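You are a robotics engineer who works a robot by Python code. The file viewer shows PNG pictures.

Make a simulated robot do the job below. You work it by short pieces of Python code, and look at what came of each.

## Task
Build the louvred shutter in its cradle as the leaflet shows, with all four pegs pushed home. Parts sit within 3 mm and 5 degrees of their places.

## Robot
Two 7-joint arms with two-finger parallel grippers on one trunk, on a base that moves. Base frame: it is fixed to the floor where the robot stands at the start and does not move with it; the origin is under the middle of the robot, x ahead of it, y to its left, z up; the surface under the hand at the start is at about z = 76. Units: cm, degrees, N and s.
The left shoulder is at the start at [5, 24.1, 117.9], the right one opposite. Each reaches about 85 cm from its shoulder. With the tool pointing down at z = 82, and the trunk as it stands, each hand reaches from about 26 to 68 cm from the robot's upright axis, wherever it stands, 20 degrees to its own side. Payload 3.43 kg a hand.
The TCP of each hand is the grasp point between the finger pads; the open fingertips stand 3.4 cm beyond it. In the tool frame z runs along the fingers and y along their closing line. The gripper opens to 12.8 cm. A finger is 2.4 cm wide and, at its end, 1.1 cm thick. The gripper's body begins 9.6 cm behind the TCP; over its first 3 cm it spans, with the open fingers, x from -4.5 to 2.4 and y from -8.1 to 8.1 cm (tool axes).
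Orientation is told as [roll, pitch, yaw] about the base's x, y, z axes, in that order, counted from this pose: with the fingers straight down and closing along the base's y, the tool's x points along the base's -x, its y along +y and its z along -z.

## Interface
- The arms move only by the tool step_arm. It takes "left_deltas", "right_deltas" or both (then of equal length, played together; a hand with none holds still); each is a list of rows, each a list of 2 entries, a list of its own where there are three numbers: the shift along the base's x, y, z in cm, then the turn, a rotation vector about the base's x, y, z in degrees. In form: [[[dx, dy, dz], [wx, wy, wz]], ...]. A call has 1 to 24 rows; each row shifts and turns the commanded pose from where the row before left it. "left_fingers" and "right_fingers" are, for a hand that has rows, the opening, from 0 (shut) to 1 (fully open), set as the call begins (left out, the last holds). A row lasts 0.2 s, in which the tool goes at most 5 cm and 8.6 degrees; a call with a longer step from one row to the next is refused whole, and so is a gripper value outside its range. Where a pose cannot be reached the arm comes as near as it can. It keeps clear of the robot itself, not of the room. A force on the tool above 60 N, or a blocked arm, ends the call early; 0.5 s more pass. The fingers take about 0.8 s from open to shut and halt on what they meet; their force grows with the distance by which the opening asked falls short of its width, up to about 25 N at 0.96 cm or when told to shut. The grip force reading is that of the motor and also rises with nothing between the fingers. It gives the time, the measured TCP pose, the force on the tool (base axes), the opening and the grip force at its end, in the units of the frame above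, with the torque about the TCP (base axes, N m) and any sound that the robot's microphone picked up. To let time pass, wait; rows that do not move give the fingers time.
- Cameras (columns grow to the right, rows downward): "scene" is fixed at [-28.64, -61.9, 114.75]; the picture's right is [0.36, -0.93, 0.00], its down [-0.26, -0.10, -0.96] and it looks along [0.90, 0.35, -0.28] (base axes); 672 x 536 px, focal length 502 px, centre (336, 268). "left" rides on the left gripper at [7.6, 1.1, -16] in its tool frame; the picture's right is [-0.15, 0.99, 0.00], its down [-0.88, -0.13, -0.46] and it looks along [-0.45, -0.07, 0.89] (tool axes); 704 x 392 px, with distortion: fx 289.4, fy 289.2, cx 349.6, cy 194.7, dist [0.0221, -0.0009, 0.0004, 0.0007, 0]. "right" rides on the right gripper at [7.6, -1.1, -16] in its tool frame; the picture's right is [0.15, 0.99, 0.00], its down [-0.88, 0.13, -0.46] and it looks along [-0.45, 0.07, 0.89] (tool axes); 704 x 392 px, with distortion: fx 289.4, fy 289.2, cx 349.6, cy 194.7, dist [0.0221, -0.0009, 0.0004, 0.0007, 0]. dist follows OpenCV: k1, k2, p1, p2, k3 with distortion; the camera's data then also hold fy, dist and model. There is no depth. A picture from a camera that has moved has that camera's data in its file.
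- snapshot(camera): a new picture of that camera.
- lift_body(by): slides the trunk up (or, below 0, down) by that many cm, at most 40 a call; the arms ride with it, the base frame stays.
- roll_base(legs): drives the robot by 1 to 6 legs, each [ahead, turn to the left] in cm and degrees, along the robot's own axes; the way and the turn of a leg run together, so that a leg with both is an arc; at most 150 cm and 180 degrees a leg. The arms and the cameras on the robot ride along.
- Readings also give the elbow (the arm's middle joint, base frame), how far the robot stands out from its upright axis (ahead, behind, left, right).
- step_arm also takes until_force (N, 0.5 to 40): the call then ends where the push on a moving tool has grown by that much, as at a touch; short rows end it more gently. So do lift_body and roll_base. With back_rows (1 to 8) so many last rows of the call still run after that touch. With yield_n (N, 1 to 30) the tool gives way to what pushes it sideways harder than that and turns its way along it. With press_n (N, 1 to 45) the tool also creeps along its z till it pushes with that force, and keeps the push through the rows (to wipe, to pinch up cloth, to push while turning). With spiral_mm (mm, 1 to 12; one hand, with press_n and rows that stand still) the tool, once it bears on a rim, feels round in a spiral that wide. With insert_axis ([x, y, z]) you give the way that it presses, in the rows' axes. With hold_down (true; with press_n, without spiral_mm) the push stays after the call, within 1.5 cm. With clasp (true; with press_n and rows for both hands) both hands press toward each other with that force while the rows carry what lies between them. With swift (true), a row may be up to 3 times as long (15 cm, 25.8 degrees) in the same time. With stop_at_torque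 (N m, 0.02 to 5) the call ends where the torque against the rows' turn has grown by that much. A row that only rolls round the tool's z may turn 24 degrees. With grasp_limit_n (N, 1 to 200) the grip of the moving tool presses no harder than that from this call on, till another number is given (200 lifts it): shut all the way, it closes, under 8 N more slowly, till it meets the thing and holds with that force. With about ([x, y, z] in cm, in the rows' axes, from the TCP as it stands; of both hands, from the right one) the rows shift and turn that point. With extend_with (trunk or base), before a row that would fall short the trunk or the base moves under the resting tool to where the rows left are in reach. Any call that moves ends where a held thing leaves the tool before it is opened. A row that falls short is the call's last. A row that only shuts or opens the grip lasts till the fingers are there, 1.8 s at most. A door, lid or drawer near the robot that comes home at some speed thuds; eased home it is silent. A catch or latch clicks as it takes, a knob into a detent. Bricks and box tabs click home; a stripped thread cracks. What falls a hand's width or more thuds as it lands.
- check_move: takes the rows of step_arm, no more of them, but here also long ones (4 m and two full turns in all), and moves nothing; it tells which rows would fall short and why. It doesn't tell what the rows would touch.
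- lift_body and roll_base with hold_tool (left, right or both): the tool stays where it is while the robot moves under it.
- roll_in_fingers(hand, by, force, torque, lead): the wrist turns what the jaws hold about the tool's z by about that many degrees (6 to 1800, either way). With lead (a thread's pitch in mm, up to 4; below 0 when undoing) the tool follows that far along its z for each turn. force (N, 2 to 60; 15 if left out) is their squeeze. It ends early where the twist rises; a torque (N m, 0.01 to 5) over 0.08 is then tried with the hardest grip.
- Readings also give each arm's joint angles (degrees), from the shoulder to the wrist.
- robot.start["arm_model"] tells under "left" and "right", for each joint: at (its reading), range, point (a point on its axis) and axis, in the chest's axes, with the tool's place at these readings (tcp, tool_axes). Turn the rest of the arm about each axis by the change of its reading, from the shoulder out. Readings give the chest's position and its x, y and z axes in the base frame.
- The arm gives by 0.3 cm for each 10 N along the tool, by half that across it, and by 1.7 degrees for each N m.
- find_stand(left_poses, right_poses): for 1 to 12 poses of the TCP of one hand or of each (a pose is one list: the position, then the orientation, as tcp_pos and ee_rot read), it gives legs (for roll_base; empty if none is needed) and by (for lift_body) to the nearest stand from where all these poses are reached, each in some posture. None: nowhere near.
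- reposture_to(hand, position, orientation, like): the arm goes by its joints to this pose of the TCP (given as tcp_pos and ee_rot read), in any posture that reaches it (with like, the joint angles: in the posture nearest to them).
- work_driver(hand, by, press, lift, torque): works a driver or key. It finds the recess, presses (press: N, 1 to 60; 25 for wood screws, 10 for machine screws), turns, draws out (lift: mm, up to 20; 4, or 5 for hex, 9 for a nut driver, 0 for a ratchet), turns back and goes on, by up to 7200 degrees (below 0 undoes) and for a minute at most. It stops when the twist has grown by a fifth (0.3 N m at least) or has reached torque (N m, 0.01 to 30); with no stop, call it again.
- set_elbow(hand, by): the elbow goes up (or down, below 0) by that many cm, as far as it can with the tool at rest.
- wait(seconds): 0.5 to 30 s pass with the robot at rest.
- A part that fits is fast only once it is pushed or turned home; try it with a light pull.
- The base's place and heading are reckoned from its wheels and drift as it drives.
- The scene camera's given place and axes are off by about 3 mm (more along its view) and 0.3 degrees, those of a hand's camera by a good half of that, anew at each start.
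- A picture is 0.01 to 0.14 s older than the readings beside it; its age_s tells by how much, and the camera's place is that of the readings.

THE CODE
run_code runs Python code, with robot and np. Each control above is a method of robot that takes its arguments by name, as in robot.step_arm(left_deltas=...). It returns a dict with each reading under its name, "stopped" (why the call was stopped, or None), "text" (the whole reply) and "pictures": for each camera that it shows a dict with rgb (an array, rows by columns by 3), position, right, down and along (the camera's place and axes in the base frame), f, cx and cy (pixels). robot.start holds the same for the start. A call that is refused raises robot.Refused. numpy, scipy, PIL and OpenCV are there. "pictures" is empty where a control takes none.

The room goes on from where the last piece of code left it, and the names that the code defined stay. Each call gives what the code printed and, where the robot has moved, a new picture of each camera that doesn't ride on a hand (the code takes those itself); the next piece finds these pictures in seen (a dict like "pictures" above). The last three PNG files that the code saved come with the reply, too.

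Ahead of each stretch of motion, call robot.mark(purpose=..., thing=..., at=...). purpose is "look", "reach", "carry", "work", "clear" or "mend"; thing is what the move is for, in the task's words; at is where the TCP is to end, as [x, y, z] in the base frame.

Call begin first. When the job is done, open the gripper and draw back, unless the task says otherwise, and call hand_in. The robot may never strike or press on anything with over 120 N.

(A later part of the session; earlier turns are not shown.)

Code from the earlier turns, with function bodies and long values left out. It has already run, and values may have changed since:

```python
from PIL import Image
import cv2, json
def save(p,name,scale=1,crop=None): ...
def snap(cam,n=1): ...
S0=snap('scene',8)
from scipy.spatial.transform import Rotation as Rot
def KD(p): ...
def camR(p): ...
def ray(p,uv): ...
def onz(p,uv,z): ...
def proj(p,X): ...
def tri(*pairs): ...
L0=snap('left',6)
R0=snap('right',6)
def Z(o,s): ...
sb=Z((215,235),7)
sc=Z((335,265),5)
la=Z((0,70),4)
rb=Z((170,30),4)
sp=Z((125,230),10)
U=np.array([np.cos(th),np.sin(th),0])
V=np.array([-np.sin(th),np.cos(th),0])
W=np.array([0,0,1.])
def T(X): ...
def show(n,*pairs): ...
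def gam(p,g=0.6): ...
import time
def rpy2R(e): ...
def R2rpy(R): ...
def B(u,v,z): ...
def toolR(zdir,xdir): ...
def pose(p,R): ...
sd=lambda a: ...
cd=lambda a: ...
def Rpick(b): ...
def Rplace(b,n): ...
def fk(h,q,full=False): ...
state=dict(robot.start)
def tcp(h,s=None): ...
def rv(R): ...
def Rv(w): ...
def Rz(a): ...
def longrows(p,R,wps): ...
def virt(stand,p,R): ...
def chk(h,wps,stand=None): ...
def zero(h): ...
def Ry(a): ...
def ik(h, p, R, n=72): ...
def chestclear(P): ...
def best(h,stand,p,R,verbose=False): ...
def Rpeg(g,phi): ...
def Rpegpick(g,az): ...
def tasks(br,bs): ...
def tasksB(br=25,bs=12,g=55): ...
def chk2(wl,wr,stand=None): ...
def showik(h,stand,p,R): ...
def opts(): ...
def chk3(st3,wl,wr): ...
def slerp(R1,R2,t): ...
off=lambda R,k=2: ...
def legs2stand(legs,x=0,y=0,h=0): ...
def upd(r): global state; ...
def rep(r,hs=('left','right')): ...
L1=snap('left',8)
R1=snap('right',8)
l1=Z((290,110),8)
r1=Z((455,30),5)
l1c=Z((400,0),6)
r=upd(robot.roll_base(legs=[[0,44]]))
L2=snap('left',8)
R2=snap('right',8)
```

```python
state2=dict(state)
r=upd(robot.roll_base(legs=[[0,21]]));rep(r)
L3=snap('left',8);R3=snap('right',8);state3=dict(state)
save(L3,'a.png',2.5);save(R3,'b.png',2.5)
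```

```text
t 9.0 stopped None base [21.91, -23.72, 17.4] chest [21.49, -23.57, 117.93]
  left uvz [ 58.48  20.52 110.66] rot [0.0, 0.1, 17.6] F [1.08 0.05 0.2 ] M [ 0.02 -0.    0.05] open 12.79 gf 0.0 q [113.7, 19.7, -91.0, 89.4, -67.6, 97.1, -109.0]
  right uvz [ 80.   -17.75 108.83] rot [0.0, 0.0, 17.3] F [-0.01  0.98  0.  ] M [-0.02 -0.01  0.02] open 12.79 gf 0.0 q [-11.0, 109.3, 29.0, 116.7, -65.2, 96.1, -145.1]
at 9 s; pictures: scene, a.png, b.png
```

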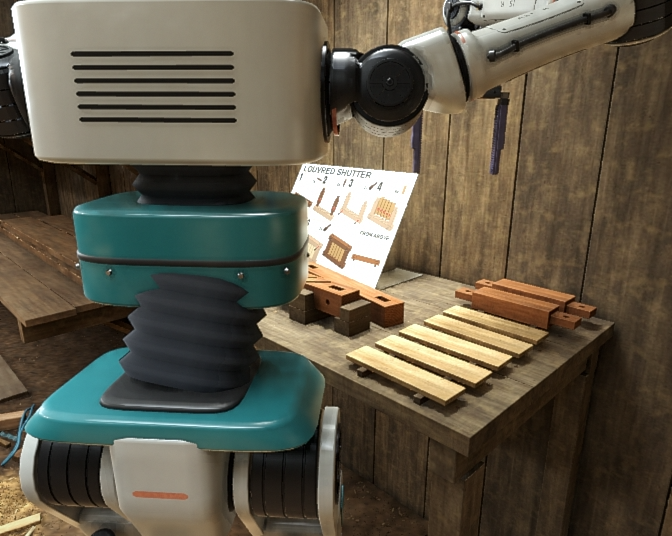

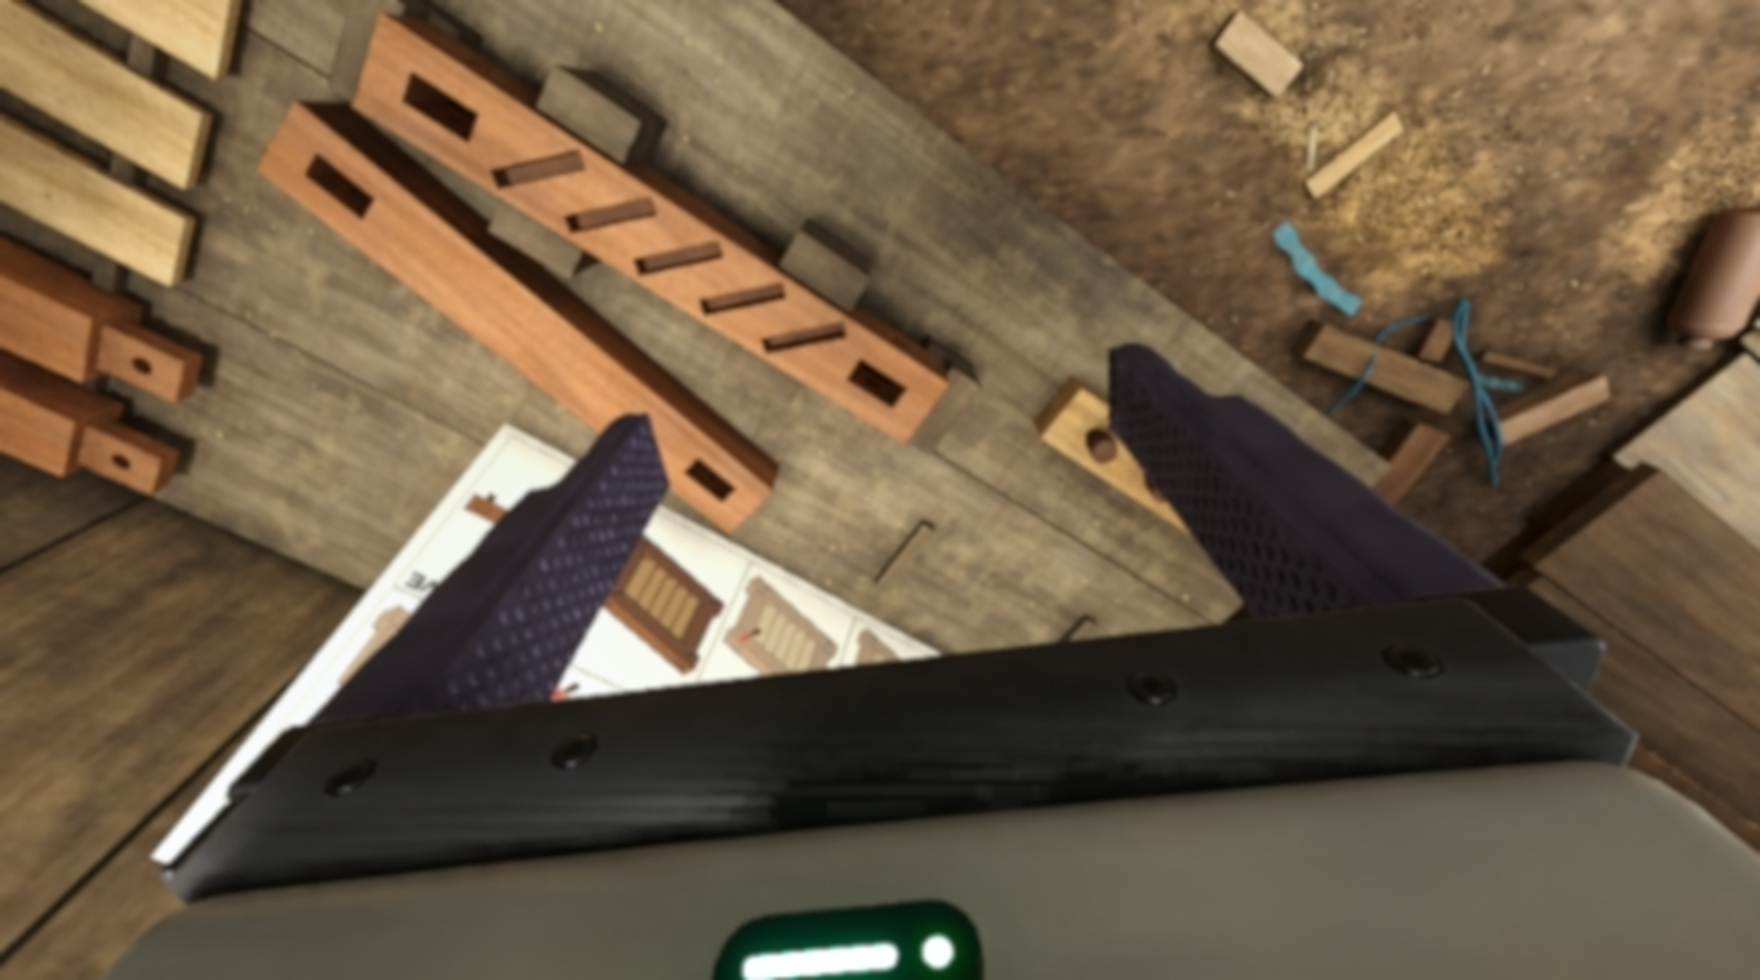

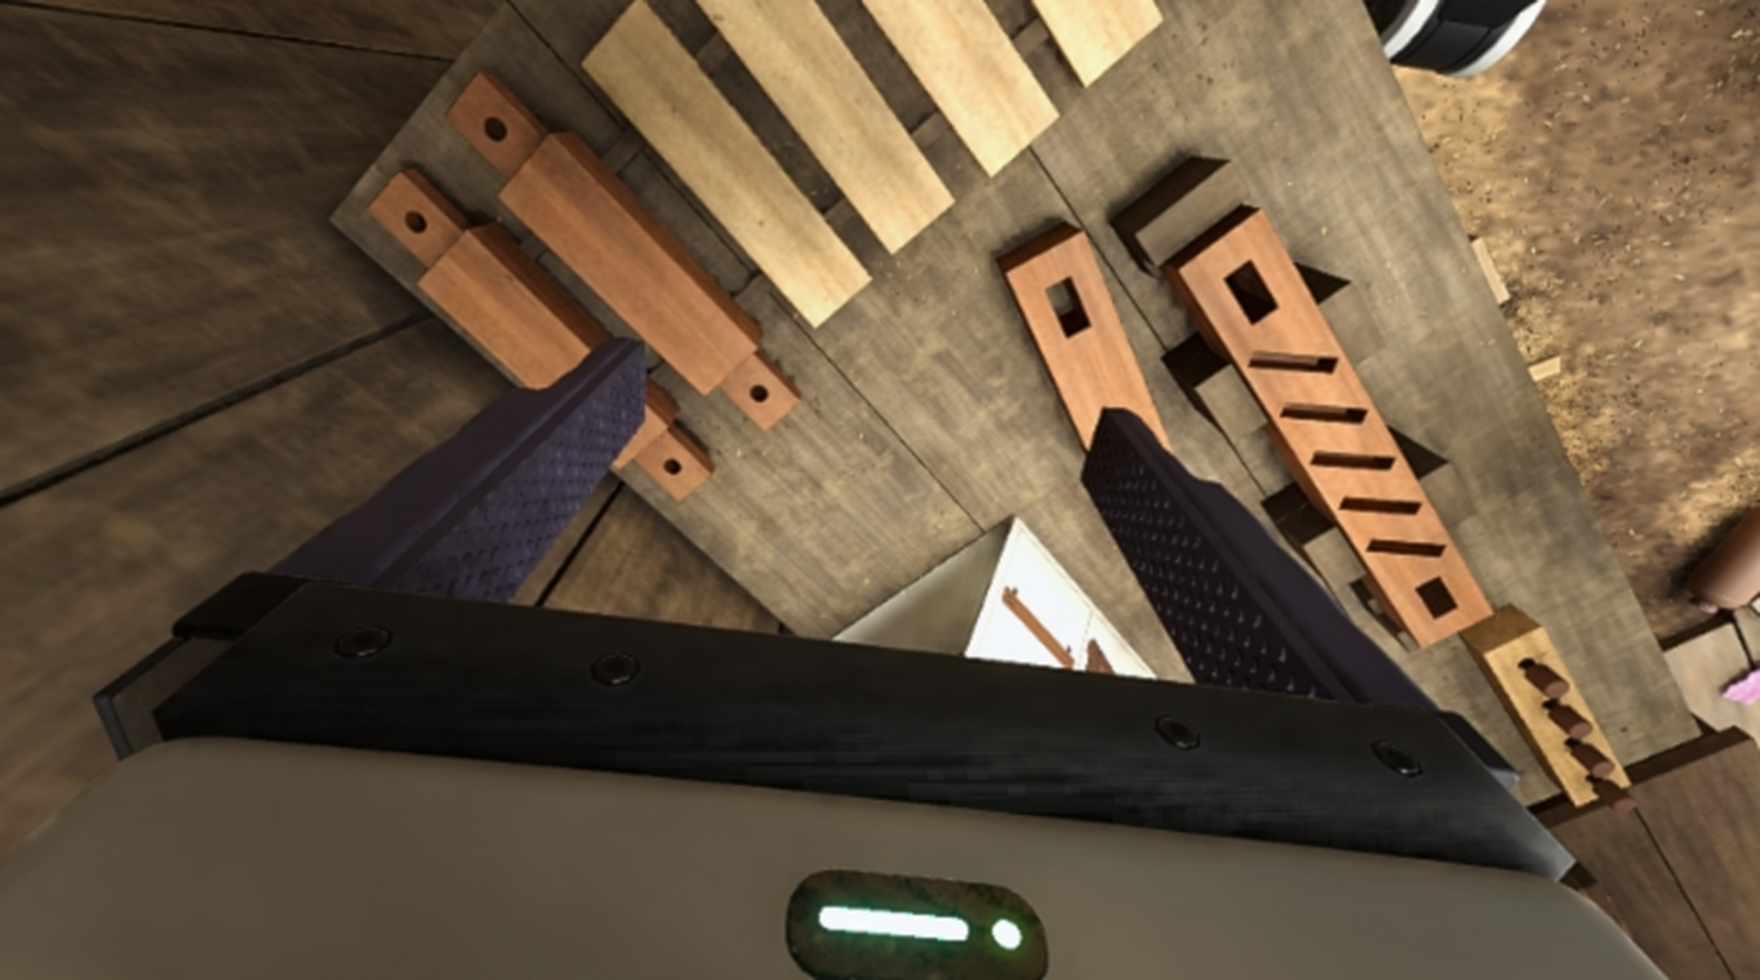

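```python
from scipy.ndimage import map_coordinates, gaussian_filter
MT=np.c_[U,V,W]   # table->base
def Rvf(w):
    a=np.radians(np.asarray(w,float));t=np.linalg.norm(a)
    if t<1e-12: return np.eye(3)
    k=a/t;K=np.array([[0,-k[2],k[1]],[k[2],0,-k[0]],[-k[1],k[0],0]])
    return np.eye(3)+np.sin(t)*K+(1-np.cos(t))*K@K
MOUNT={'left':(np.array([7.6,1.1,-16]),),'right':(np.array([7.6,-1.1,-16]),)}
# nominal mounts from a picture and its reading
def mount(p,h,s):
    P,R=tcp(h,s);return R.T@(p['position']-P),R.T@camR(p).T
for h,ps in(('left',[(L0,robot.start),(L2,state2),(L3,state3)]),('right',[(R0,robot.start),(R2,state2),(R3,state3)])):
    ms=[mount(p,h,s) for p,s in ps]
    for m in ms: print(h,np.round(m[0],3).tolist(),np.round(rv(m[1]@ms[0][1].T),3).tolist())
    MOUNT[h]=(MOUNT[h][0],Rot.from_matrix([m[1] for m in ms]).mean().as_matrix())
    print(np.round(MOUNT[h][1].T,4).tolist())
print(R3['position'].tolist(),R3['right'].tolist())
```

```text
left [7.578, 1.183, -15.99] [0.0, -0.0, 0.0]
left [7.54, 1.125, -15.89] [0.012, -0.074, 0.045]
left [7.644, 1.126, -15.937] [-0.036, -0.078, 0.134]
[[-0.1462, 0.9893, 0.0009], [-0.8805, -0.1298, -0.456], [-0.451, -0.0674, 0.89]]
right [7.566, -1.104, -15.968] [0.0, -0.0, -0.0]
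right [7.513, -1.042, -15.993] [0.195, 0.119, 0.23]
right [7.616, -1.116, -16.17] [0.217, 0.039, 0.105]
[[0.1459, 0.9893, 0.0003], [-0.8804, 0.13, -0.4561], [-0.4513, 0.0663, 0.8899]]
[58.58, -52.54, 125.0] [-0.4336, 0.9011, -0.0017]
at 9 s; pictures: none, as the robot has not moved
```

```python
for ps in ((L0,L1,L2,L3),(R0,R1,R2,R3)):
    for p in ps: print(p['position'][2],p['right'][2],p['down'][2],p['along'][2])
print([np.linalg.norm(a['position']-b['position']) for a,b in zip((L0,L1,L2,L3),(R0,R1,R2,R3))])
print([np.round(rv(camR(a)@camR(b).T),3).tolist() for a,b in zip((L0,L1,L2,L3),(R0,R1,R2,R3))])
```

```text
126.73 -0.0011 0.4552 -0.8904
126.69 0.0015 0.4559 -0.8901
126.68 -0.0011 0.4564 -0.8898
126.61 -0.0006 0.4548 -0.8906
124.96 0.0002 0.457 -0.8895
124.98 -0.0002 0.4565 -0.8897
124.9 -0.0014 0.4565 -0.8897
125.0 -0.0017 0.4562 -0.8899
[np.float64(46.03416665912396), np.float64(45.80165717525951), np.float64(46.028257625072015), np.float64(46.083621819470736)]
[[-0.121, 7.617, -14.693], [-0.03, 7.493, -14.829], [-0.028, 7.55, -14.744], [-0.104, 7.493, -14.79]]
at 9 s; pictures: none, as the robot has not moved
```

```python
def nominal(h):
    sg=1 if h=='left' else -1
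    al=np.array([-0.4512,-0.0668*sg,0.8899]);al/=np.linalg.norm(al)
    rt=np.array([-0.1464*sg,0.9892,0]);rt-=al*(rt@al);rt/=np.linalg.norm(rt)
    return np.array([7.6,1.12*sg,-16.]),np.c_[rt,np.cross(al,rt),al]
MOUNT={h:nominal(h) for h in('left','right')}
P={};SIG={};P0={}
def par(n,v,s):
    P[n]=np.array(v,float,ndmin=1);P0[n]=P[n].copy();SIG[n]=np.broadcast_to(np.array(s,float),P[n].shape).copy()
VW={}
def addview(name,p,cam,stand,s=None,opening=None):
    v=dict(name=name,cam=cam,stand=stand,rgb=p['rgb'],img=p['rgb'].astype(float));v['K'],v['D']=KD(p)
    if cam=='scene':
        v['tp']=MT.T@p['position'];v['tR']=MT.T@Rot.from_matrix(camR(p).T).as_matrix()
    else:
        mp,mR=MOUNT[cam];Rc=Rot.from_matrix(camR(p).T).as_matrix()@mR.T
        if s is not None:
            p1,R1_=tcp(cam,s);R=slerp(Rc,R1_,.5);pos=(p1+p['position']-R@mp)/2;opening=s[cam+'_opening']
        else: R=Rc;pos=p['position']-R@mp
        v['tp']=MT.T@pos;v['tR']=MT.T@R;v['open']=opening or 12.8
        par('n_'+name,np.zeros(6),[.04]*3+[.05]*3)
    VW[name]=v;return v
PIV=np.array([29.,-12,0])
def toolpose(v,P):
    n=P['n_'+v['name']];p=v['tp']+n[:3];R=Rvf(n[3:])@v['tR']
    o=P['o_%d'%v['stand']];Ro=Rvf([0,0,o[2]])
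    return PIV+Ro@(p-PIV)+np.array([o[0],o[1],0]),Ro@R
def campose(v,P):
    m=P['m_'+v['cam']]
    if v['cam']=='scene': return v['tp']+m[:3],v['tR']@Rvf(m[3:])
    p,R=toolpose(v,P);mp,mR=MOUNT[v['cam']]
    return p+R@(mp+m[:3]),R@mR@Rvf(m[3:])
def pj(v,cp,X):
    Xc=(X-cp[0])@cp[1];x=Xc[...,0]/Xc[...,2];y=Xc[...,1]/Xc[...,2];k1,k2,p1,p2,_=v['D'];r2=x*x+y*y;f=1+k1*r2+k2*r2*r2
    xd=x*f+2*p1*x*y+p2*(r2+2*x*x);yd=y*f+p1*(r2+2*y*y)+2*p2*x*y;K=v['K']
    return np.stack([K[0,0]*xd+K[0,2],K[1,1]*yd+K[1,2]],-1)
def vray(v,uv):
    cp=campose(v,P);n=cv2.undistortPoints(np.array(uv,float).reshape(-1,1,2),v['K'],v['D']).reshape(2)
    d=cp[1]@np.r_[n,1];return cp[0],d/np.linalg.norm(d)
def vplane(v,uv,ax,val):
    o,d=vray(v,uv);return o+d*(val-o[ax])/d[ax]
# edge primitives: list of (a,b,n1,n2) in the object's frame; n2=None: rim of a hole in a face with normal n1
def boxE(c,h,skip=()):
    E=[];c=np.array(c,float);I=np.eye(3)
    for k in range(3):
        i,j=(k+1)%3,(k+2)%3
        for si in(-1,1):
            for sj in(-1,1):
                if (i,si) in skip or (j,sj) in skip: continue
                m=c+si*h[i]*I[i]+sj*h[j]*I[j];E.append((m-h[k]*I[k],m+h[k]*I[k],si*I[i],sj*I[j]))
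    return E
def polyE(pts,n): return [(pts[i],pts[(i+1)%len(pts)],n,n) for i in range(len(pts))]
def rectE(c,a,b,n): return polyE([c-a-b,c+a-b,c+a+b,c-a+b],n)
def circE(c,a,b,n,k=10): return polyE([c+(a*np.cos(t)+b*np.sin(t))/np.cos(np.pi/k) for t in np.arange(k)*2*np.pi/k],n)
ex,ey,ez=np.eye(3)
def stile(P,slots=1):
    Wd,L,H=P['st_dim'];ms,ml,mw=P['st_mort'];pit,sl,sw,an=P['st_slot'];hz,hr=P['st_hole']
    E=boxE([0,0,-H/2],[Wd/2,L/2,H/2]);s=np.array([cd(an),-sd(an),0]);n=np.array([sd(an),cd(an),0])
    for sg in(-1,1):
        E+=rectE(ey*sg*ms/2,ex*mw/2,ey*ml/2,ez)
        for sx in(-1,1): E+=circE(np.array([sx*Wd/2,sg*ms/2,-hz]),ey*hr,ez*hr,sx*ex)
    if slots:
        for k in range(-2,3): E+=rectE(ey*k*pit,s*sl/2,n*sw/2,ez)
    return E,[(np.array([0,0,-H/2]),np.array([Wd/2,L/2,H/2]))]
def rail(P):
    Wd,L,H=P['rl_dim'];tw,tl,tt=P['rl_ten'];hy,hr=P['rl_hole']
    E=boxE([0,0,0],[Wd/2,L/2,H/2]);Bx=[(np.zeros(3),np.array([Wd/2,L/2,H/2]))]
    for sg in(-1,1):
        c=ey*sg*(L+tl)/2;h=np.array([tw/2,tl/2,tt/2]);E+=boxE(c,h,skip=((1,-sg),));Bx.append((c,h))
        for sz in(-1,1): E+=circE(np.array([0,sg*(L/2+hy),sz*tt/2]),ex*hr,ey*hr,sz*ez)
    return E,Bx
def slat(P):
    h=P['sl_dim']/2;return boxE([0,0,0],h),[(np.zeros(3),h)]
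def flat(n,zn): return lambda P,v=None:(np.array([P[n][0],P[n][1],P[zn][0]]),Rvf([0,0,P[n][2]]))
OBJ={}
def obj(name,geom,posef): OBJ[name]=dict(geom=geom,pose=posef)
par('st_dim',[5,35,4.5],.5);par('st_mort',[27.5,3.6,1.7],.5);par('st_slot',[4.15,5.2,.85,45],[.3,.5,.2,3]);par('st_hole',[2.2,.42],.3)
par('rl_dim',[5,15.9,3.4],.5);par('rl_ten',[3.45,4.5,1.5],.5);par('rl_hole',[2.25,.42],.3);par('sl_dim',[5,19.3,.75],.5)
par('st1',[64.3,10.6,0],2);par('z_st1',83.3,1);par('st2',[75.7,6.0,-11],3);par('z_st2',80.3,1)
par('ra1',[91.6,-26.6,0],2);par('ra2',[99.7,-26.6,0],2);par('z_ra',78.7,1);par('z_sl',77.35,1)
for i,u in enumerate((55.5,62.5,69.4,76.6,83.6)): par('sl%d'%i,[u,-26.4,0],2);obj('sl%d'%i,slat,flat('sl%d'%i,'z_sl'))
obj('st1',stile,flat('st1','z_st1'));obj('st2',lambda P:stile(P,0),flat('st2','z_st2'))
obj('ra1',rail,flat('ra1','z_ra'));obj('ra2',rail,flat('ra2','z_ra'))
for c in('left','right'): par('m_'+c,np.zeros(6),[.17]*3+[.2]*3)
par('m_scene',np.zeros(6),[1.5]*3+[1.]*3)
for k in range(3): par('o_%d'%k,np.zeros(3),[1.5,1.5,1.5])
par('o_3',np.zeros(3),1e-4)
addview('S0',S0,'scene',0)
for k,(l,r_,s) in enumerate(((L0,R0,robot.start),(L1,R1,None),(L2,R2,state2),(L3,R3,state3))):
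    addview('L%d'%k,l,'left',k,s);addview('R%d'%k,r_,'right',k,s)
# hand-picked points to start from
l2=Z((210,15),6);r2=Z((455,95),7);f25=Z((0,0),2.5)
PTS=[]
def pt(o,loc,*obs):
    for vn,uv in obs: PTS.append((o,loc,vn,np.array(uv,float)))
cS=lambda a,b:(lambda P:np.array([a*P['st_dim'][0]/2,b*P['st_dim'][1]/2,0]))
cM=lambda b:(lambda P:np.array([0,b*P['st_mort'][0]/2,0]))
cH=lambda b:(lambda P:np.array([0,b*(P['rl_dim'][1]/2+P['rl_hole'][0]),P['rl_ten'][2]/2]))
cL=lambda a,b:(lambda P:P['sl_dim']/2*[a,b,1])
cR=lambda a,b:(lambda P:P['rl_dim']/2*[a,b,1])
pt('st1',cS(-1,-1),('S0',sb(888,428)),('L0',la(572,517)),('R0',rb(794,793)),('L2',l2(245,98)),('R2',r2(793,228)),('L3',f25(382,12)),('R3',f25(1262,208)))
pt('st1',cS(1,-1),('S0',sb(1008,386)),('L0',la(575,612)),('R0',rb(735,862)),('L2',l2(228,345)),('R2',r2(607,428)),('L3',f25(352,105)),('R3',f25(1176,269)))
pt('st1',cS(-1,1),('S0',sb(143,180)),('L0',la(1377,697)),('L2',l2(1745,465)),('L3',f25(948,385)),('R3',f25(1495,612)))
pt('st1',cS(1,1),('L0',la(1353,778)),('L2',l2(1655,682)),('R2',r2(1660,1077)),('L3',f25(905,444)),('R3',f25(1424,649)))
pt('st1',cM(-1),('S0',sb(853,371)),('L0',la(667,586)),('R0',rb(833,869)),('L2',l2(407,265)),('R2',r2(828,410)),('L3',f25(440,106)),('R3',f25(1252,291)))
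pt('st1',cM(1),('S0',sb(273,179)),('L0',la(1286,724)),('L2',l2(1550,539)),('R2',r2(1657,940)),('L3',f25(878,384)),('R3',f25(1436,597)))
pt('st2',cS(-1,-1),('S0',sb(1187,505)),('L0',la(524,600)),('R0',rb(626,828)),('L1',l1c(165,210)),('R1',r1(1148,680)),('L2',l2(85,400)),('R2',r2(303,385)),('L3',f25(297,102)),('R3',f25(1084,231)))
pt('st2',cS(1,-1),('S0',sb(1327,472)),('L1',l1c(215,433)),('R1',r1(1082,815)),('L2',l2(42,580)),('R2',r2(130,540)),('L3',f25(258,168)),('R3',f25(1005,275)))
pt('st2',cM(1),('S0',sb(682,220)),('L2',l2(1147,948)),('R2',r2(934,1151)),('L3',f25(710,480)))
pt('ra1',cH(-1),('S0',sc(1155,259)),('L0',la(18,829)),('L1',l1(503,935)),('L2',f25(179,443)),('R2',f25(740,467)),('R3',f25(495,129)))
pt('ra1',cH(1),('S0',sc(667,129)),('R1',r1(847,1195)),('L2',f25(488,497)),('R2',f25(990,583)),('R3',f25(759,393)),('L3',f25(142,365)))
pt('ra2',cH(-1),('S0',sc(1234,208)),('L0',la(52,932)),('L1',l1(657,1150)),('L2',f25(201,537)),('R2',f25(697,549)),('R3',f25(415,221)))
pt('ra2',cH(1),('R1',r1(817,1344)),('L1',l1(1437,795)),('R3',f25(673,466)),('L3',f25(122,461)))
pt('ra1',cR(1,1),('L1',l1(1260,668)),('R1',r1(795,1273)),('R3',f25(706,397)),('R2',f25(947,602)))
pt('ra1',cR(-1,-1),('S0',sc(1073,236)),('L1',l1(535,835)),('R3',f25(548,135)))
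pt('sl0',cL(-1,1),('S0',sc(55,447)),('L0',la(398,208)),('R0',rb(712,470)),('R1',r1(990,190)),('R2',f25(1356,70)))
pt('sl0',cL(1,-1),('S0',sc(653,615)),('R0',rb(234,304)),('R1',r1(287,512)),('L1',(241,59)))
pt('sl1',cL(-1,1),('S0',sc(201,389)),('R0',rb(622,590)),('R1',r1(928,424)),('R2',f25(1263,184)))
pt('sl1',cL(1,-1),('R1',r1(279,710)),('R2',f25(945,87)))
pt('sl2',cL(-1,1),('S0',sc(320,333)),('R0',rb(553,707)),('R1',r1(895,622)),('R2',f25(1189,289)),('R3',f25(1059,117)))
pt('sl2',cL(1,-1),('R1',r1(291,881)),('R2',f25(888,206)),('L1',l1(60,225)))
pt('sl3',cL(-1,1),('S0',sc(444,280)),('R1',r1(853,810)),('R2',f25(1115,383)),('R3',f25(955,203)))
pt('sl3',cL(1,-1),('R2',f25(832,301)),('L1',l1(218,483)))
pt('sl4',cL(-1,1),('S0',sc(540,235)),('L1',l1(1060,102)),('R1',r1(832,962)),('R2',f25(1059,465)),('R3',f25(872,279)))
pt('sl4',cL(1,-1),('R2',f25(789,394)),('L1',l1(402,715)),('R3',f25(582,65)))
def solve(resf,free,loss='soft_l1'):
    idx=np.cumsum([0]+[len(P[n]) for n in free]);x0=np.concatenate([P[n] for n in free])
    p0=np.concatenate([P0[n] for n in free]);sg=np.concatenate([SIG[n] for n in free])
    def f(x):
        Q=dict(P)
        for i,n in enumerate(free): Q[n]=x[idx[i]:idx[i+1]]
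        r=resf(Q)
        if loss: r=np.sign(r)*np.sqrt(np.log1p((r/1.5)**2))*1.5
        return np.r_[r,(x-p0)/sg]
    x=x0.copy()
    for it in range(4):
        r=f(x);J=np.array([(f(x+1e-4*e)-r)/1e-4 for e in np.eye(len(x))]).T
        dx=np.linalg.lstsq(J,-r,rcond=None)[0]
        for st_ in (1,.5,.25,.1):
            if (f(x+st_*dx)**2).sum()<(r**2).sum(): x=x+st_*dx;break
        if np.abs(dx).max()<2e-3: break
    C=np.sqrt(np.diag(np.linalg.inv(J.T@J)))
    for i,n in enumerate(free): P[n]=x[idx[i]:idx[i+1]];SD[n]=C[idx[i]:idx[i+1]]
SD={}
def ptres(Q):
    cps={n:campose(v,Q) for n,v in VW.items()};out=[]
    for o,loc,vn,uv in PTS:
        p,R=OBJ[o]['pose'](Q,VW[vn]);out.append(pj(VW[vn],cps[vn],p+R@loc(Q))-uv)
    return np.concatenate(out)/0.4
free=[n for n in P if n!='o_3']
solve(ptres,free,None);solve(ptres,free)
r_=ptres(P).reshape(-1,2)*.4;print('rms',r_.std())
for (o,loc,vn,uv),e in zip(PTS,r_):
    if np.abs(e).max()>0.9: print(o,vn,uv,e)
for n in free:
    if not n.startswith('n_'): print(n,P[n],SD[n])
```

```text
rms 0.3938580598134618
st1 R0 [353.75 245.5 ] [-0.61  2.17]
st1 R3 [470.4 107.6] [1.13 0.24]
st1 S0 [235.43 260.71] [ 0.02 -1.01]
st1 L2 [485.83 128.67] [-0.37 -1.58]
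sl0 L0 [ 99.5 122. ] [-0.14  2.14]
sl0 R0 [228.5 106. ] [-0.03  0.93]
sl4 R2 [423.6 186. ] [ 0.11 -0.9 ]
st_dim [ 4.94 35.04  4.5 ] [0.03 0.15 0.5 ]
st_mort [27.49  3.6   1.7 ] [0.12 0.5  0.5 ]
st_slot [ 4.15  5.2   0.85 45.  ] [0.3 0.5 0.2 3. ]
st_hole [2.2  0.42] [0.3 0.3]
rl_dim [ 4.82 16.    3.45] [0.09 0.1  0.35]
rl_ten [3.45 4.5  1.46] [0.5  0.5  0.35]
rl_hole [2.33 0.42] [0.04 0.3 ]
sl_dim [ 4.92 19.41  0.75] [0.26 0.11 0.49]
st1 [64.42 10.81  0.28] [0.14 0.15 0.14]
z_st1 [83.33] [0.21]
st2 [ 75.26   5.76 -10.81] [0.15 0.15 0.16]
z_st2 [80.29] [0.22]
ra1 [ 91.63 -26.19   1.14] [0.19 0.17 0.2 ]
ra2 [ 99.63 -26.15  -0.67] [0.22 0.18 0.23]
z_ra [78.81] [0.28]
z_sl [77.39] [0.32]
sl0 [ 55.59 -26.29  -0.84] [0.15 0.16 0.77]
sl1 [ 62.63 -26.58   0.18] [0.15 0.16 0.77]
sl2 [ 69.63 -26.26   0.88] [0.15 0.16 0.78]
sl3 [ 76.64 -26.49  -0.96] [0.16 0.16 0.78]
sl4 [ 83.6  -26.17   0.17] [0.17 0.17 0.78]
m_left [-0.04 -0.03  0.08  0.06 -0.02 -0.03] [0.14 0.15 0.12 0.11 0.09 0.12]
m_right [ 0.04  0.03 -0.08 -0.14  0.03  0.02] [0.14 0.15 0.12 0.1  0.08 0.12]
m_scene [-0.09 -0.89 -0.14 -0.25 -0.05 -0.29] [0.37 0.36 0.28 0.14 0.16 0.1 ]
o_0 [-0.01 -0.43 -0.02] [0.14 0.11 0.1 ]
o_1 [-0.13 -0.11  0.5 ] [0.18 0.23 0.1 ]
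o_2 [-0.05 -0.12  0.24] [0.08 0.1  0.07]
at 9 s; pictures: none, as the robot has not moved
```

```python
def tri2(*obs):
    A=np.zeros((3,3));b=np.zeros(3)
    for vn,uv in obs:
        o,d=vray(VW[vn],uv);M=np.eye(3)-np.outer(d,d);A+=M;b+=M@o
    return np.linalg.solve(A,b)
print(tri2(('R2',r2(1102,278)),('L2',l2(612,65)),('S0',sb(632,425))), tri2(('R2',r2(1565,595)),('L2',l2(1257,230))),tri2(('R2',r2(1180,912)),('L2',l2(1135,648))),tri2(('R2',r2(655,125)),('S0',sb(935,530))))
for xy in [(1102,278),(1268,385),(735,645),(880,735),(1565,595),(1707,688),(1180,912),(1315,993),(655,125),(452,358)]: print(vplane(VW['R2'],r2(*xy),2,81.9))
print('table',tri2(('R2',r2(518,78)),('S0',sb(940,712))),tri2(('R2',r2(890,210)),('S0',sb(632,627))),tri2(('R2',r2(222,333)),('S0',sb(1187,648))))
l2c=Z((520,60),9)
for a,b,c in [((520,352),(782,270),(1554,687)),((830,423),(668,225),(1579,728)),((1137,495),(562,188),(1601,766)),((1440,570),(462,153),(1621,803))]: print('peg top',tri2(('L2',l2c(*a)),('S0',sp(*b)),('R3',f25(*c))))
print('blk',tri2(('L2',l2c(308,150)),('S0',sp(775,428))),tri2(('L2',l2c(177,415)),('S0',sp(928,385))),tri2(('L2',l2c(1522,440)),('S0',sp(345,260))))
print('wall',[vplane(VW['R3'],f25(*xy),2,75.9) for xy in [(330,218),(430,312),(615,480),(790,632)]])
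```

```text
[59.57  0.79 82.02] [59.53 15.75 82.14] [69.3  15.91 82.08] [61.58 -9.06 81.09]
[59.51  0.9  81.9 ]
[59.39  5.97 81.9 ]
[69.39  1.05 81.9 ]
[69.42  5.84 81.9 ]
[59.46 16.04 81.9 ]
[59.39 20.99 81.9 ]
[69.31 16.15 81.9 ]
[69.3  21.09 81.9 ]
[61.74 -9.71 81.9 ]
[67.44 -9.68 81.9 ]
table [61.61 -9.22 75.99] [59.56  0.83 75.92] [ 69.61 -11.01  76.03]
peg top [60.35 40.36 81.79]
peg top [60.27 45.79 81.9 ]
peg top [60.24 51.33 81.86]
peg top [60.29 56.99 81.79]
blk [58.1  37.3  78.93] [62.45 37.33 79.13] [58.02 60.13 78.77]
wall [array([105.38, -41.03,  75.9 ]), array([105.68, -33.58,  75.9 ]), array([105.93, -17.24,  75.9 ]), array([105.65,   1.89,  75.9 ])]
at 9 s; pictures: none, as the robot has not moved
```

```python
FIX=[(np.array([uu,vv,79]),np.array([1.25,2.5,3.05])) for uu in (60.7,68.15) for vv in (3.35,18.4)]+[(np.array([64.4,10.8+s*18.8,78.6]),np.array([2.9,1.25,2.6])) for s in(-1,1)]
def gripboxes(w,mg=0.25):
    b=[(np.array([-1.05,0,-14.]),np.array([3.45+mg,8.2,4.4+mg]))]
    for s in(-1,1):
        b.append((np.array([0,s*(w/2+.6),-3.1]),np.array([1.25+mg,.6+mg,6.5+mg])))
        b.append((np.array([0,s*(w/2+.9),-4.8]),np.array([1.4+mg,.9+mg,4.9+mg])))
    return b
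def hits(o,X,p,R,c,h,eps=0.08):
    o_=(o-p)@R-c;d=(X-o)@R;d=np.where(np.abs(d)<1e-9,1e-9,d)
    t1=(-h-o_)/d;t2=(h-o_)/d;tn=np.minimum(t1,t2).max(1);tf=np.maximum(t1,t2).min(1)
    return (tn<tf)&(tf>0)&(tn<1-eps/np.linalg.norm(d,axis=1))
def scene_of(v): return v.get('objs')
for v in VW.values(): v['objs']=list(OBJ)
def samples(v,names=None,step=3.5,minface=0.06):
    cp=campose(v,P);occ=[(np.zeros(3),np.eye(3),c,h) for c,h in FIX]+list(v.get('occ',[]));G={}
    for o in v['objs']:
        p,R=OBJ[o]['pose'](P,v);E,Bx=OBJ[o]['geom'](P);G[o]=(p,R,E);occ+=[(p,R,c,h-0.03) for c,h in Bx]
    if v['cam']!='scene':
        p,R=toolpose(v,P);occ+=[(p,R,c,h) for c,h in gripboxes(v['open'])]
    out=[];Hh,Ww=v['img'].shape[:2]
    for o,(p,R,E) in G.items():
        for i,(a,b,n1,n2) in enumerate(E):
            A=p+R@a;Bb=p+R@b;m=(A+Bb)/2;d=cp[0]-m;d/=np.linalg.norm(d);f1=d@(R@n1);f2=d@(R@n2)
            if max(f1,f2)<minface: continue
            zz=(np.array([A,Bb])-cp[0])@cp[1][:,2]
            if zz.max()<3: continue
            tt=np.linspace(0,1,200);X=A+np.outer(tt,Bb-A);Xc=(X-cp[0])@cp[1]
            ok=(Xc[:,2]>3)&(np.abs(Xc[:,0])<1.4*Xc[:,2])&(np.abs(Xc[:,1])<.9*Xc[:,2])
            if ok.sum()<3: continue
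            tt=tt[ok];uv=pj(v,cp,X[ok]);s=np.r_[0,np.cumsum(np.linalg.norm(np.diff(uv,axis=0),axis=1))];Lp=s[-1]
            circ=np.linalg.norm(b-a)<0.62 and n1 is n2 or (np.linalg.norm(b-a)<0.45)
            if Lp<4.0 and not circ: continue
            ss=np.array([Lp/2]) if Lp<8 else np.linspace(2.5,Lp-2.5,int((Lp-5)/step)+2)
            t=np.interp(ss,s,tt);X=A+np.outer(t,Bb-A);uv=pj(v,cp,X);tg=pj(v,cp,X+(Bb-A)*1e-3)-uv;tg/=np.linalg.norm(tg,axis=1)[:,None]
            ok=(uv[:,0]>5)&(uv[:,0]<Ww-5)&(uv[:,1]>5)&(uv[:,1]<Hh-5)
            for pp,RR,c,h in occ: ok&=~hits(cp[0],X,pp,RR,c,h,0.15)
            for k in np.where(ok)[0]: out.append((o,i,t[k],uv[k],tg[k],circ,max(f1,f2),min(f1,f2)))
    return out
def measure(v,names=None,rng=2.5,thr=5.,sep=2.6):
    S_=samples(v)
    if not S_: return []
    uv=np.array([s[3] for s in S_]);tg=np.array([s[4] for s in S_]);nm=np.c_[-tg[:,1],tg[:,0]];key=np.array([hash((s[0],s[1])) for s in S_]);circ=np.array([s[5] for s in S_])
    ds=np.arange(-rng-2,rng+2.01,0.25);prof=0
    for a in(-1,0,1):
        q=uv[:,None]+ds[None,:,None]*nm[:,None]+(a*np.where(circ,.3,1.)[:,None]*tg)[:,None]
        prof=prof+np.stack([map_coordinates(v['img'][...,c],[q[...,1]-.5,q[...,0]-.5],order=3,prefilter=True,mode='nearest') for c in range(3)],-1)/3
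    g=np.linalg.norm(prof[:,4:]-prof[:,:-4],axis=-1);dg=ds[2:-2];M=[]
    for k,s in enumerate(S_):
        if names and s[0] not in names: continue
        if 'ef' in OBJ[s[0]] and not OBJ[s[0]]['ef'](v,s): continue
        dd=uv-uv[k];near=(np.abs(dd@tg[k])<2.2)&(np.abs(dd@nm[k])<sep)&(key!=key[k])&(np.abs(tg@tg[k])>.9)&~(circ&circ[k]&(np.abs(dd@nm[k])<1))
        if near.any() and not s[5]: continue
        w=np.where(np.abs(dg)<=rng,g[k]*np.exp(-.5*(dg/(rng*1.0))**2),0);j=np.argmax(w)
        while 0<j<len(dg)-1 and max(g[k,j-1],g[k,j+1])>g[k,j]: j+=1 if g[k,j+1]>g[k,j-1] else -1
        if j<2 or j>len(dg)-3 or g[k,j]<thr or abs(dg[j])>rng: continue
        y=g[k,j-2:j+3];c=np.polyfit(dg[j-2:j+3]-dg[j],y,2)
        if c[0]>=0: continue
        d0=dg[j]+np.clip(-c[1]/(2*c[0]),-.3,.3)
        M.append((v['name'],s[0],s[1],s[2],uv[k]+d0*nm[k],nm[k],min(1,g[k,j]/25)**.5))
    return M
def pack(M):
    grp={}
    for m in M: grp.setdefault((m[0],m[1]),[]).append(m)
    out=[]
    for (vn,o),ms in grp.items():
        ei=np.array([m[2] for m in ms]);cnt=np.bincount(ei)[ei]
        out.append((vn,o,ei,np.array([m[3] for m in ms]),np.array([m[4] for m in ms]),np.array([m[5] for m in ms]),np.array([m[6] for m in ms])*np.minimum(1,np.sqrt(4/cnt))*(0.5 if vn[0]=='S' else 1)))
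    return out
def edgeres(PK,raw=False):
    def f(Q):
        cps={};Gs={};out=[]
        for vn,o,ei,t,uv,nm,w in PK:
            v=VW[vn]
            if vn not in cps: cps[vn]=campose(v,Q)
            gf=OBJ[o]['geom']
            if gf not in Gs: E=gf(Q)[0];Gs[gf]=(np.array([e[0] for e in E]),np.array([e[1] for e in E]))
            a,b=Gs[gf];p,R=OBJ[o]['pose'](Q,v);X=p+(a[ei]+(b[ei]-a[ei])*t[:,None])@R.T
            e=((pj(v,cps[vn],X)-uv)*nm).sum(1);out.append(e if raw else e*w/0.25)
        return out if raw else np.concatenate(out)
    return f
def draw(vn,name,scale=3,crop=None,M=None,g=0.8,model=True):
    v=VW[vn];crop=crop or (0,0,v['rgb'].shape[1],v['rgb'].shape[0])
    im=Image.fromarray((255*(v['rgb']/255.)**g).astype(np.uint8)).crop(crop);im=np.array(im.resize((int(im.width*scale),int(im.height*scale)),Image.LANCZOS))
    if model:
      for s in samples(v,step=2.): cv2.circle(im,tuple(np.round(((s[3]-crop[:2])*scale-.5)*16).astype(int).tolist()),20,(0,255,255),-1,cv2.LINE_AA,4)
    for m in (M or []):
        if m[0]==vn: cv2.circle(im,tuple(np.round(((m[4]-crop[:2])*scale-.5)*16).astype(int).tolist()),20,(255,0,255),-1,cv2.LINE_AA,4)
    Image.fromarray(im).save(name)
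def fit(views,free,names=None,rngs=(2.5,1.5,1.2),quiet=False,extra=None):
    for rng in rngs:
        M=[m for vn in views for m in measure(VW[vn],names,rng)];PK=pack(M);f=edgeres(PK)
        solve(f if extra is None else (lambda Q:np.r_[f(Q),extra(Q)]),free)
    if not quiet:
        rs=edgeres(PK,True)(P);st={}
        for k,e in zip(PK,rs): st.setdefault(k[0],[]).append(e)
        print({k:(sum(map(len,e)),round(float(np.median(np.abs(np.concatenate(e)))),2)) for k,e in st.items()})
        for n in free:
            if not n.startswith('n_'): print(' ',n,np.round(P[n],3).tolist(),'+-',SD[n])
    return M
t0=time.time()
free=[n for n in P if n!='o_3']
M=fit(list(VW),free);print(time.time()-t0)
draw('R3','a.png',4,(120,0,620,280));draw('L2','b.png',4,(40,0,520,250))
```

```text
{'S0': (741, 0.14), 'L0': (558, 0.25), 'R0': (173, 0.07), 'L1': (577, 0.12), 'R1': (348, 0.1), 'L2': (961, 0.15), 'R2': (842, 0.09), 'L3': (903, 0.18), 'R3': (885, 0.12)}
  st_dim [4.989, 35.04, 4.489] +- [0.02 0.14 0.02]
  st_mort [27.472, 3.446, 1.594] +- [0.11 0.02 0.01]
  st_slot [4.207, 5.09, 0.963, 45.006] +- [0.02 0.02 0.01 0.13]
  st_hole [2.165, 0.461] +- [0.02 0.01]
  rl_dim [5.007, 15.941, 3.464] +- [0.02 0.07 0.02]
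  rl_ten [3.375, 4.555, 1.471] +- [0.02 0.02 0.01]
  rl_hole [2.358, 0.557] +- [0.01 0.01]
  sl_dim [5.012, 19.527, 0.747] +- [0.02 0.08 0.01]
  st1 [64.415, 10.843, 0.246] +- [0.13 0.14 0.13]
  z_st1 [83.327] +- [0.2]
  st2 [75.238, 5.753, -10.844] +- [0.14 0.13 0.13]
  z_st2 [80.305] +- [0.21]
  ra1 [91.651, -26.12, 1.223] +- [0.18 0.16 0.13]
  ra2 [99.675, -26.086, -0.781] +- [0.2  0.17 0.13]
  z_ra [78.729] +- [0.22]
  z_sl [77.421] +- [0.22]
  sl0 [55.579, -26.283, -0.71] +- [0.14 0.15 0.15]
  sl1 [62.588, -26.552, 0.241] +- [0.13 0.15 0.15]
  sl2 [69.597, -26.225, 1.214] +- [0.14 0.15 0.14]
  sl3 [76.606, -26.49, -0.803] +- [0.14 0.15 0.15]
  sl4 [83.615, -26.158, 0.223] +- [0.16 0.16 0.15]
  m_left [-0.051, -0.044, 0.089, 0.132, 0.05, -0.037] +- [0.13 0.15 0.12 0.04 0.06 0.11]
  m_right [0.011, 0.087, -0.089, -0.066, 0.045, -0.014] +- [0.13 0.15 0.12 0.05 0.07 0.11]
  m_scene [0.074, -0.773, -0.103, -0.322, -0.061, -0.267] +- [0.32 0.32 0.14 0.04 0.13 0.04]
  o_0 [0.012, -0.508, 0.073] +- [0.13 0.09 0.05]
  o_1 [-0.073, -0.171, 0.561] +- [0.16 0.2  0.06]
  o_2 [-0.025, -0.111, 0.211] +- [0.07 0.09 0.05]
53.24866700172424
at 9 s; pictures: a.png, b.png
```

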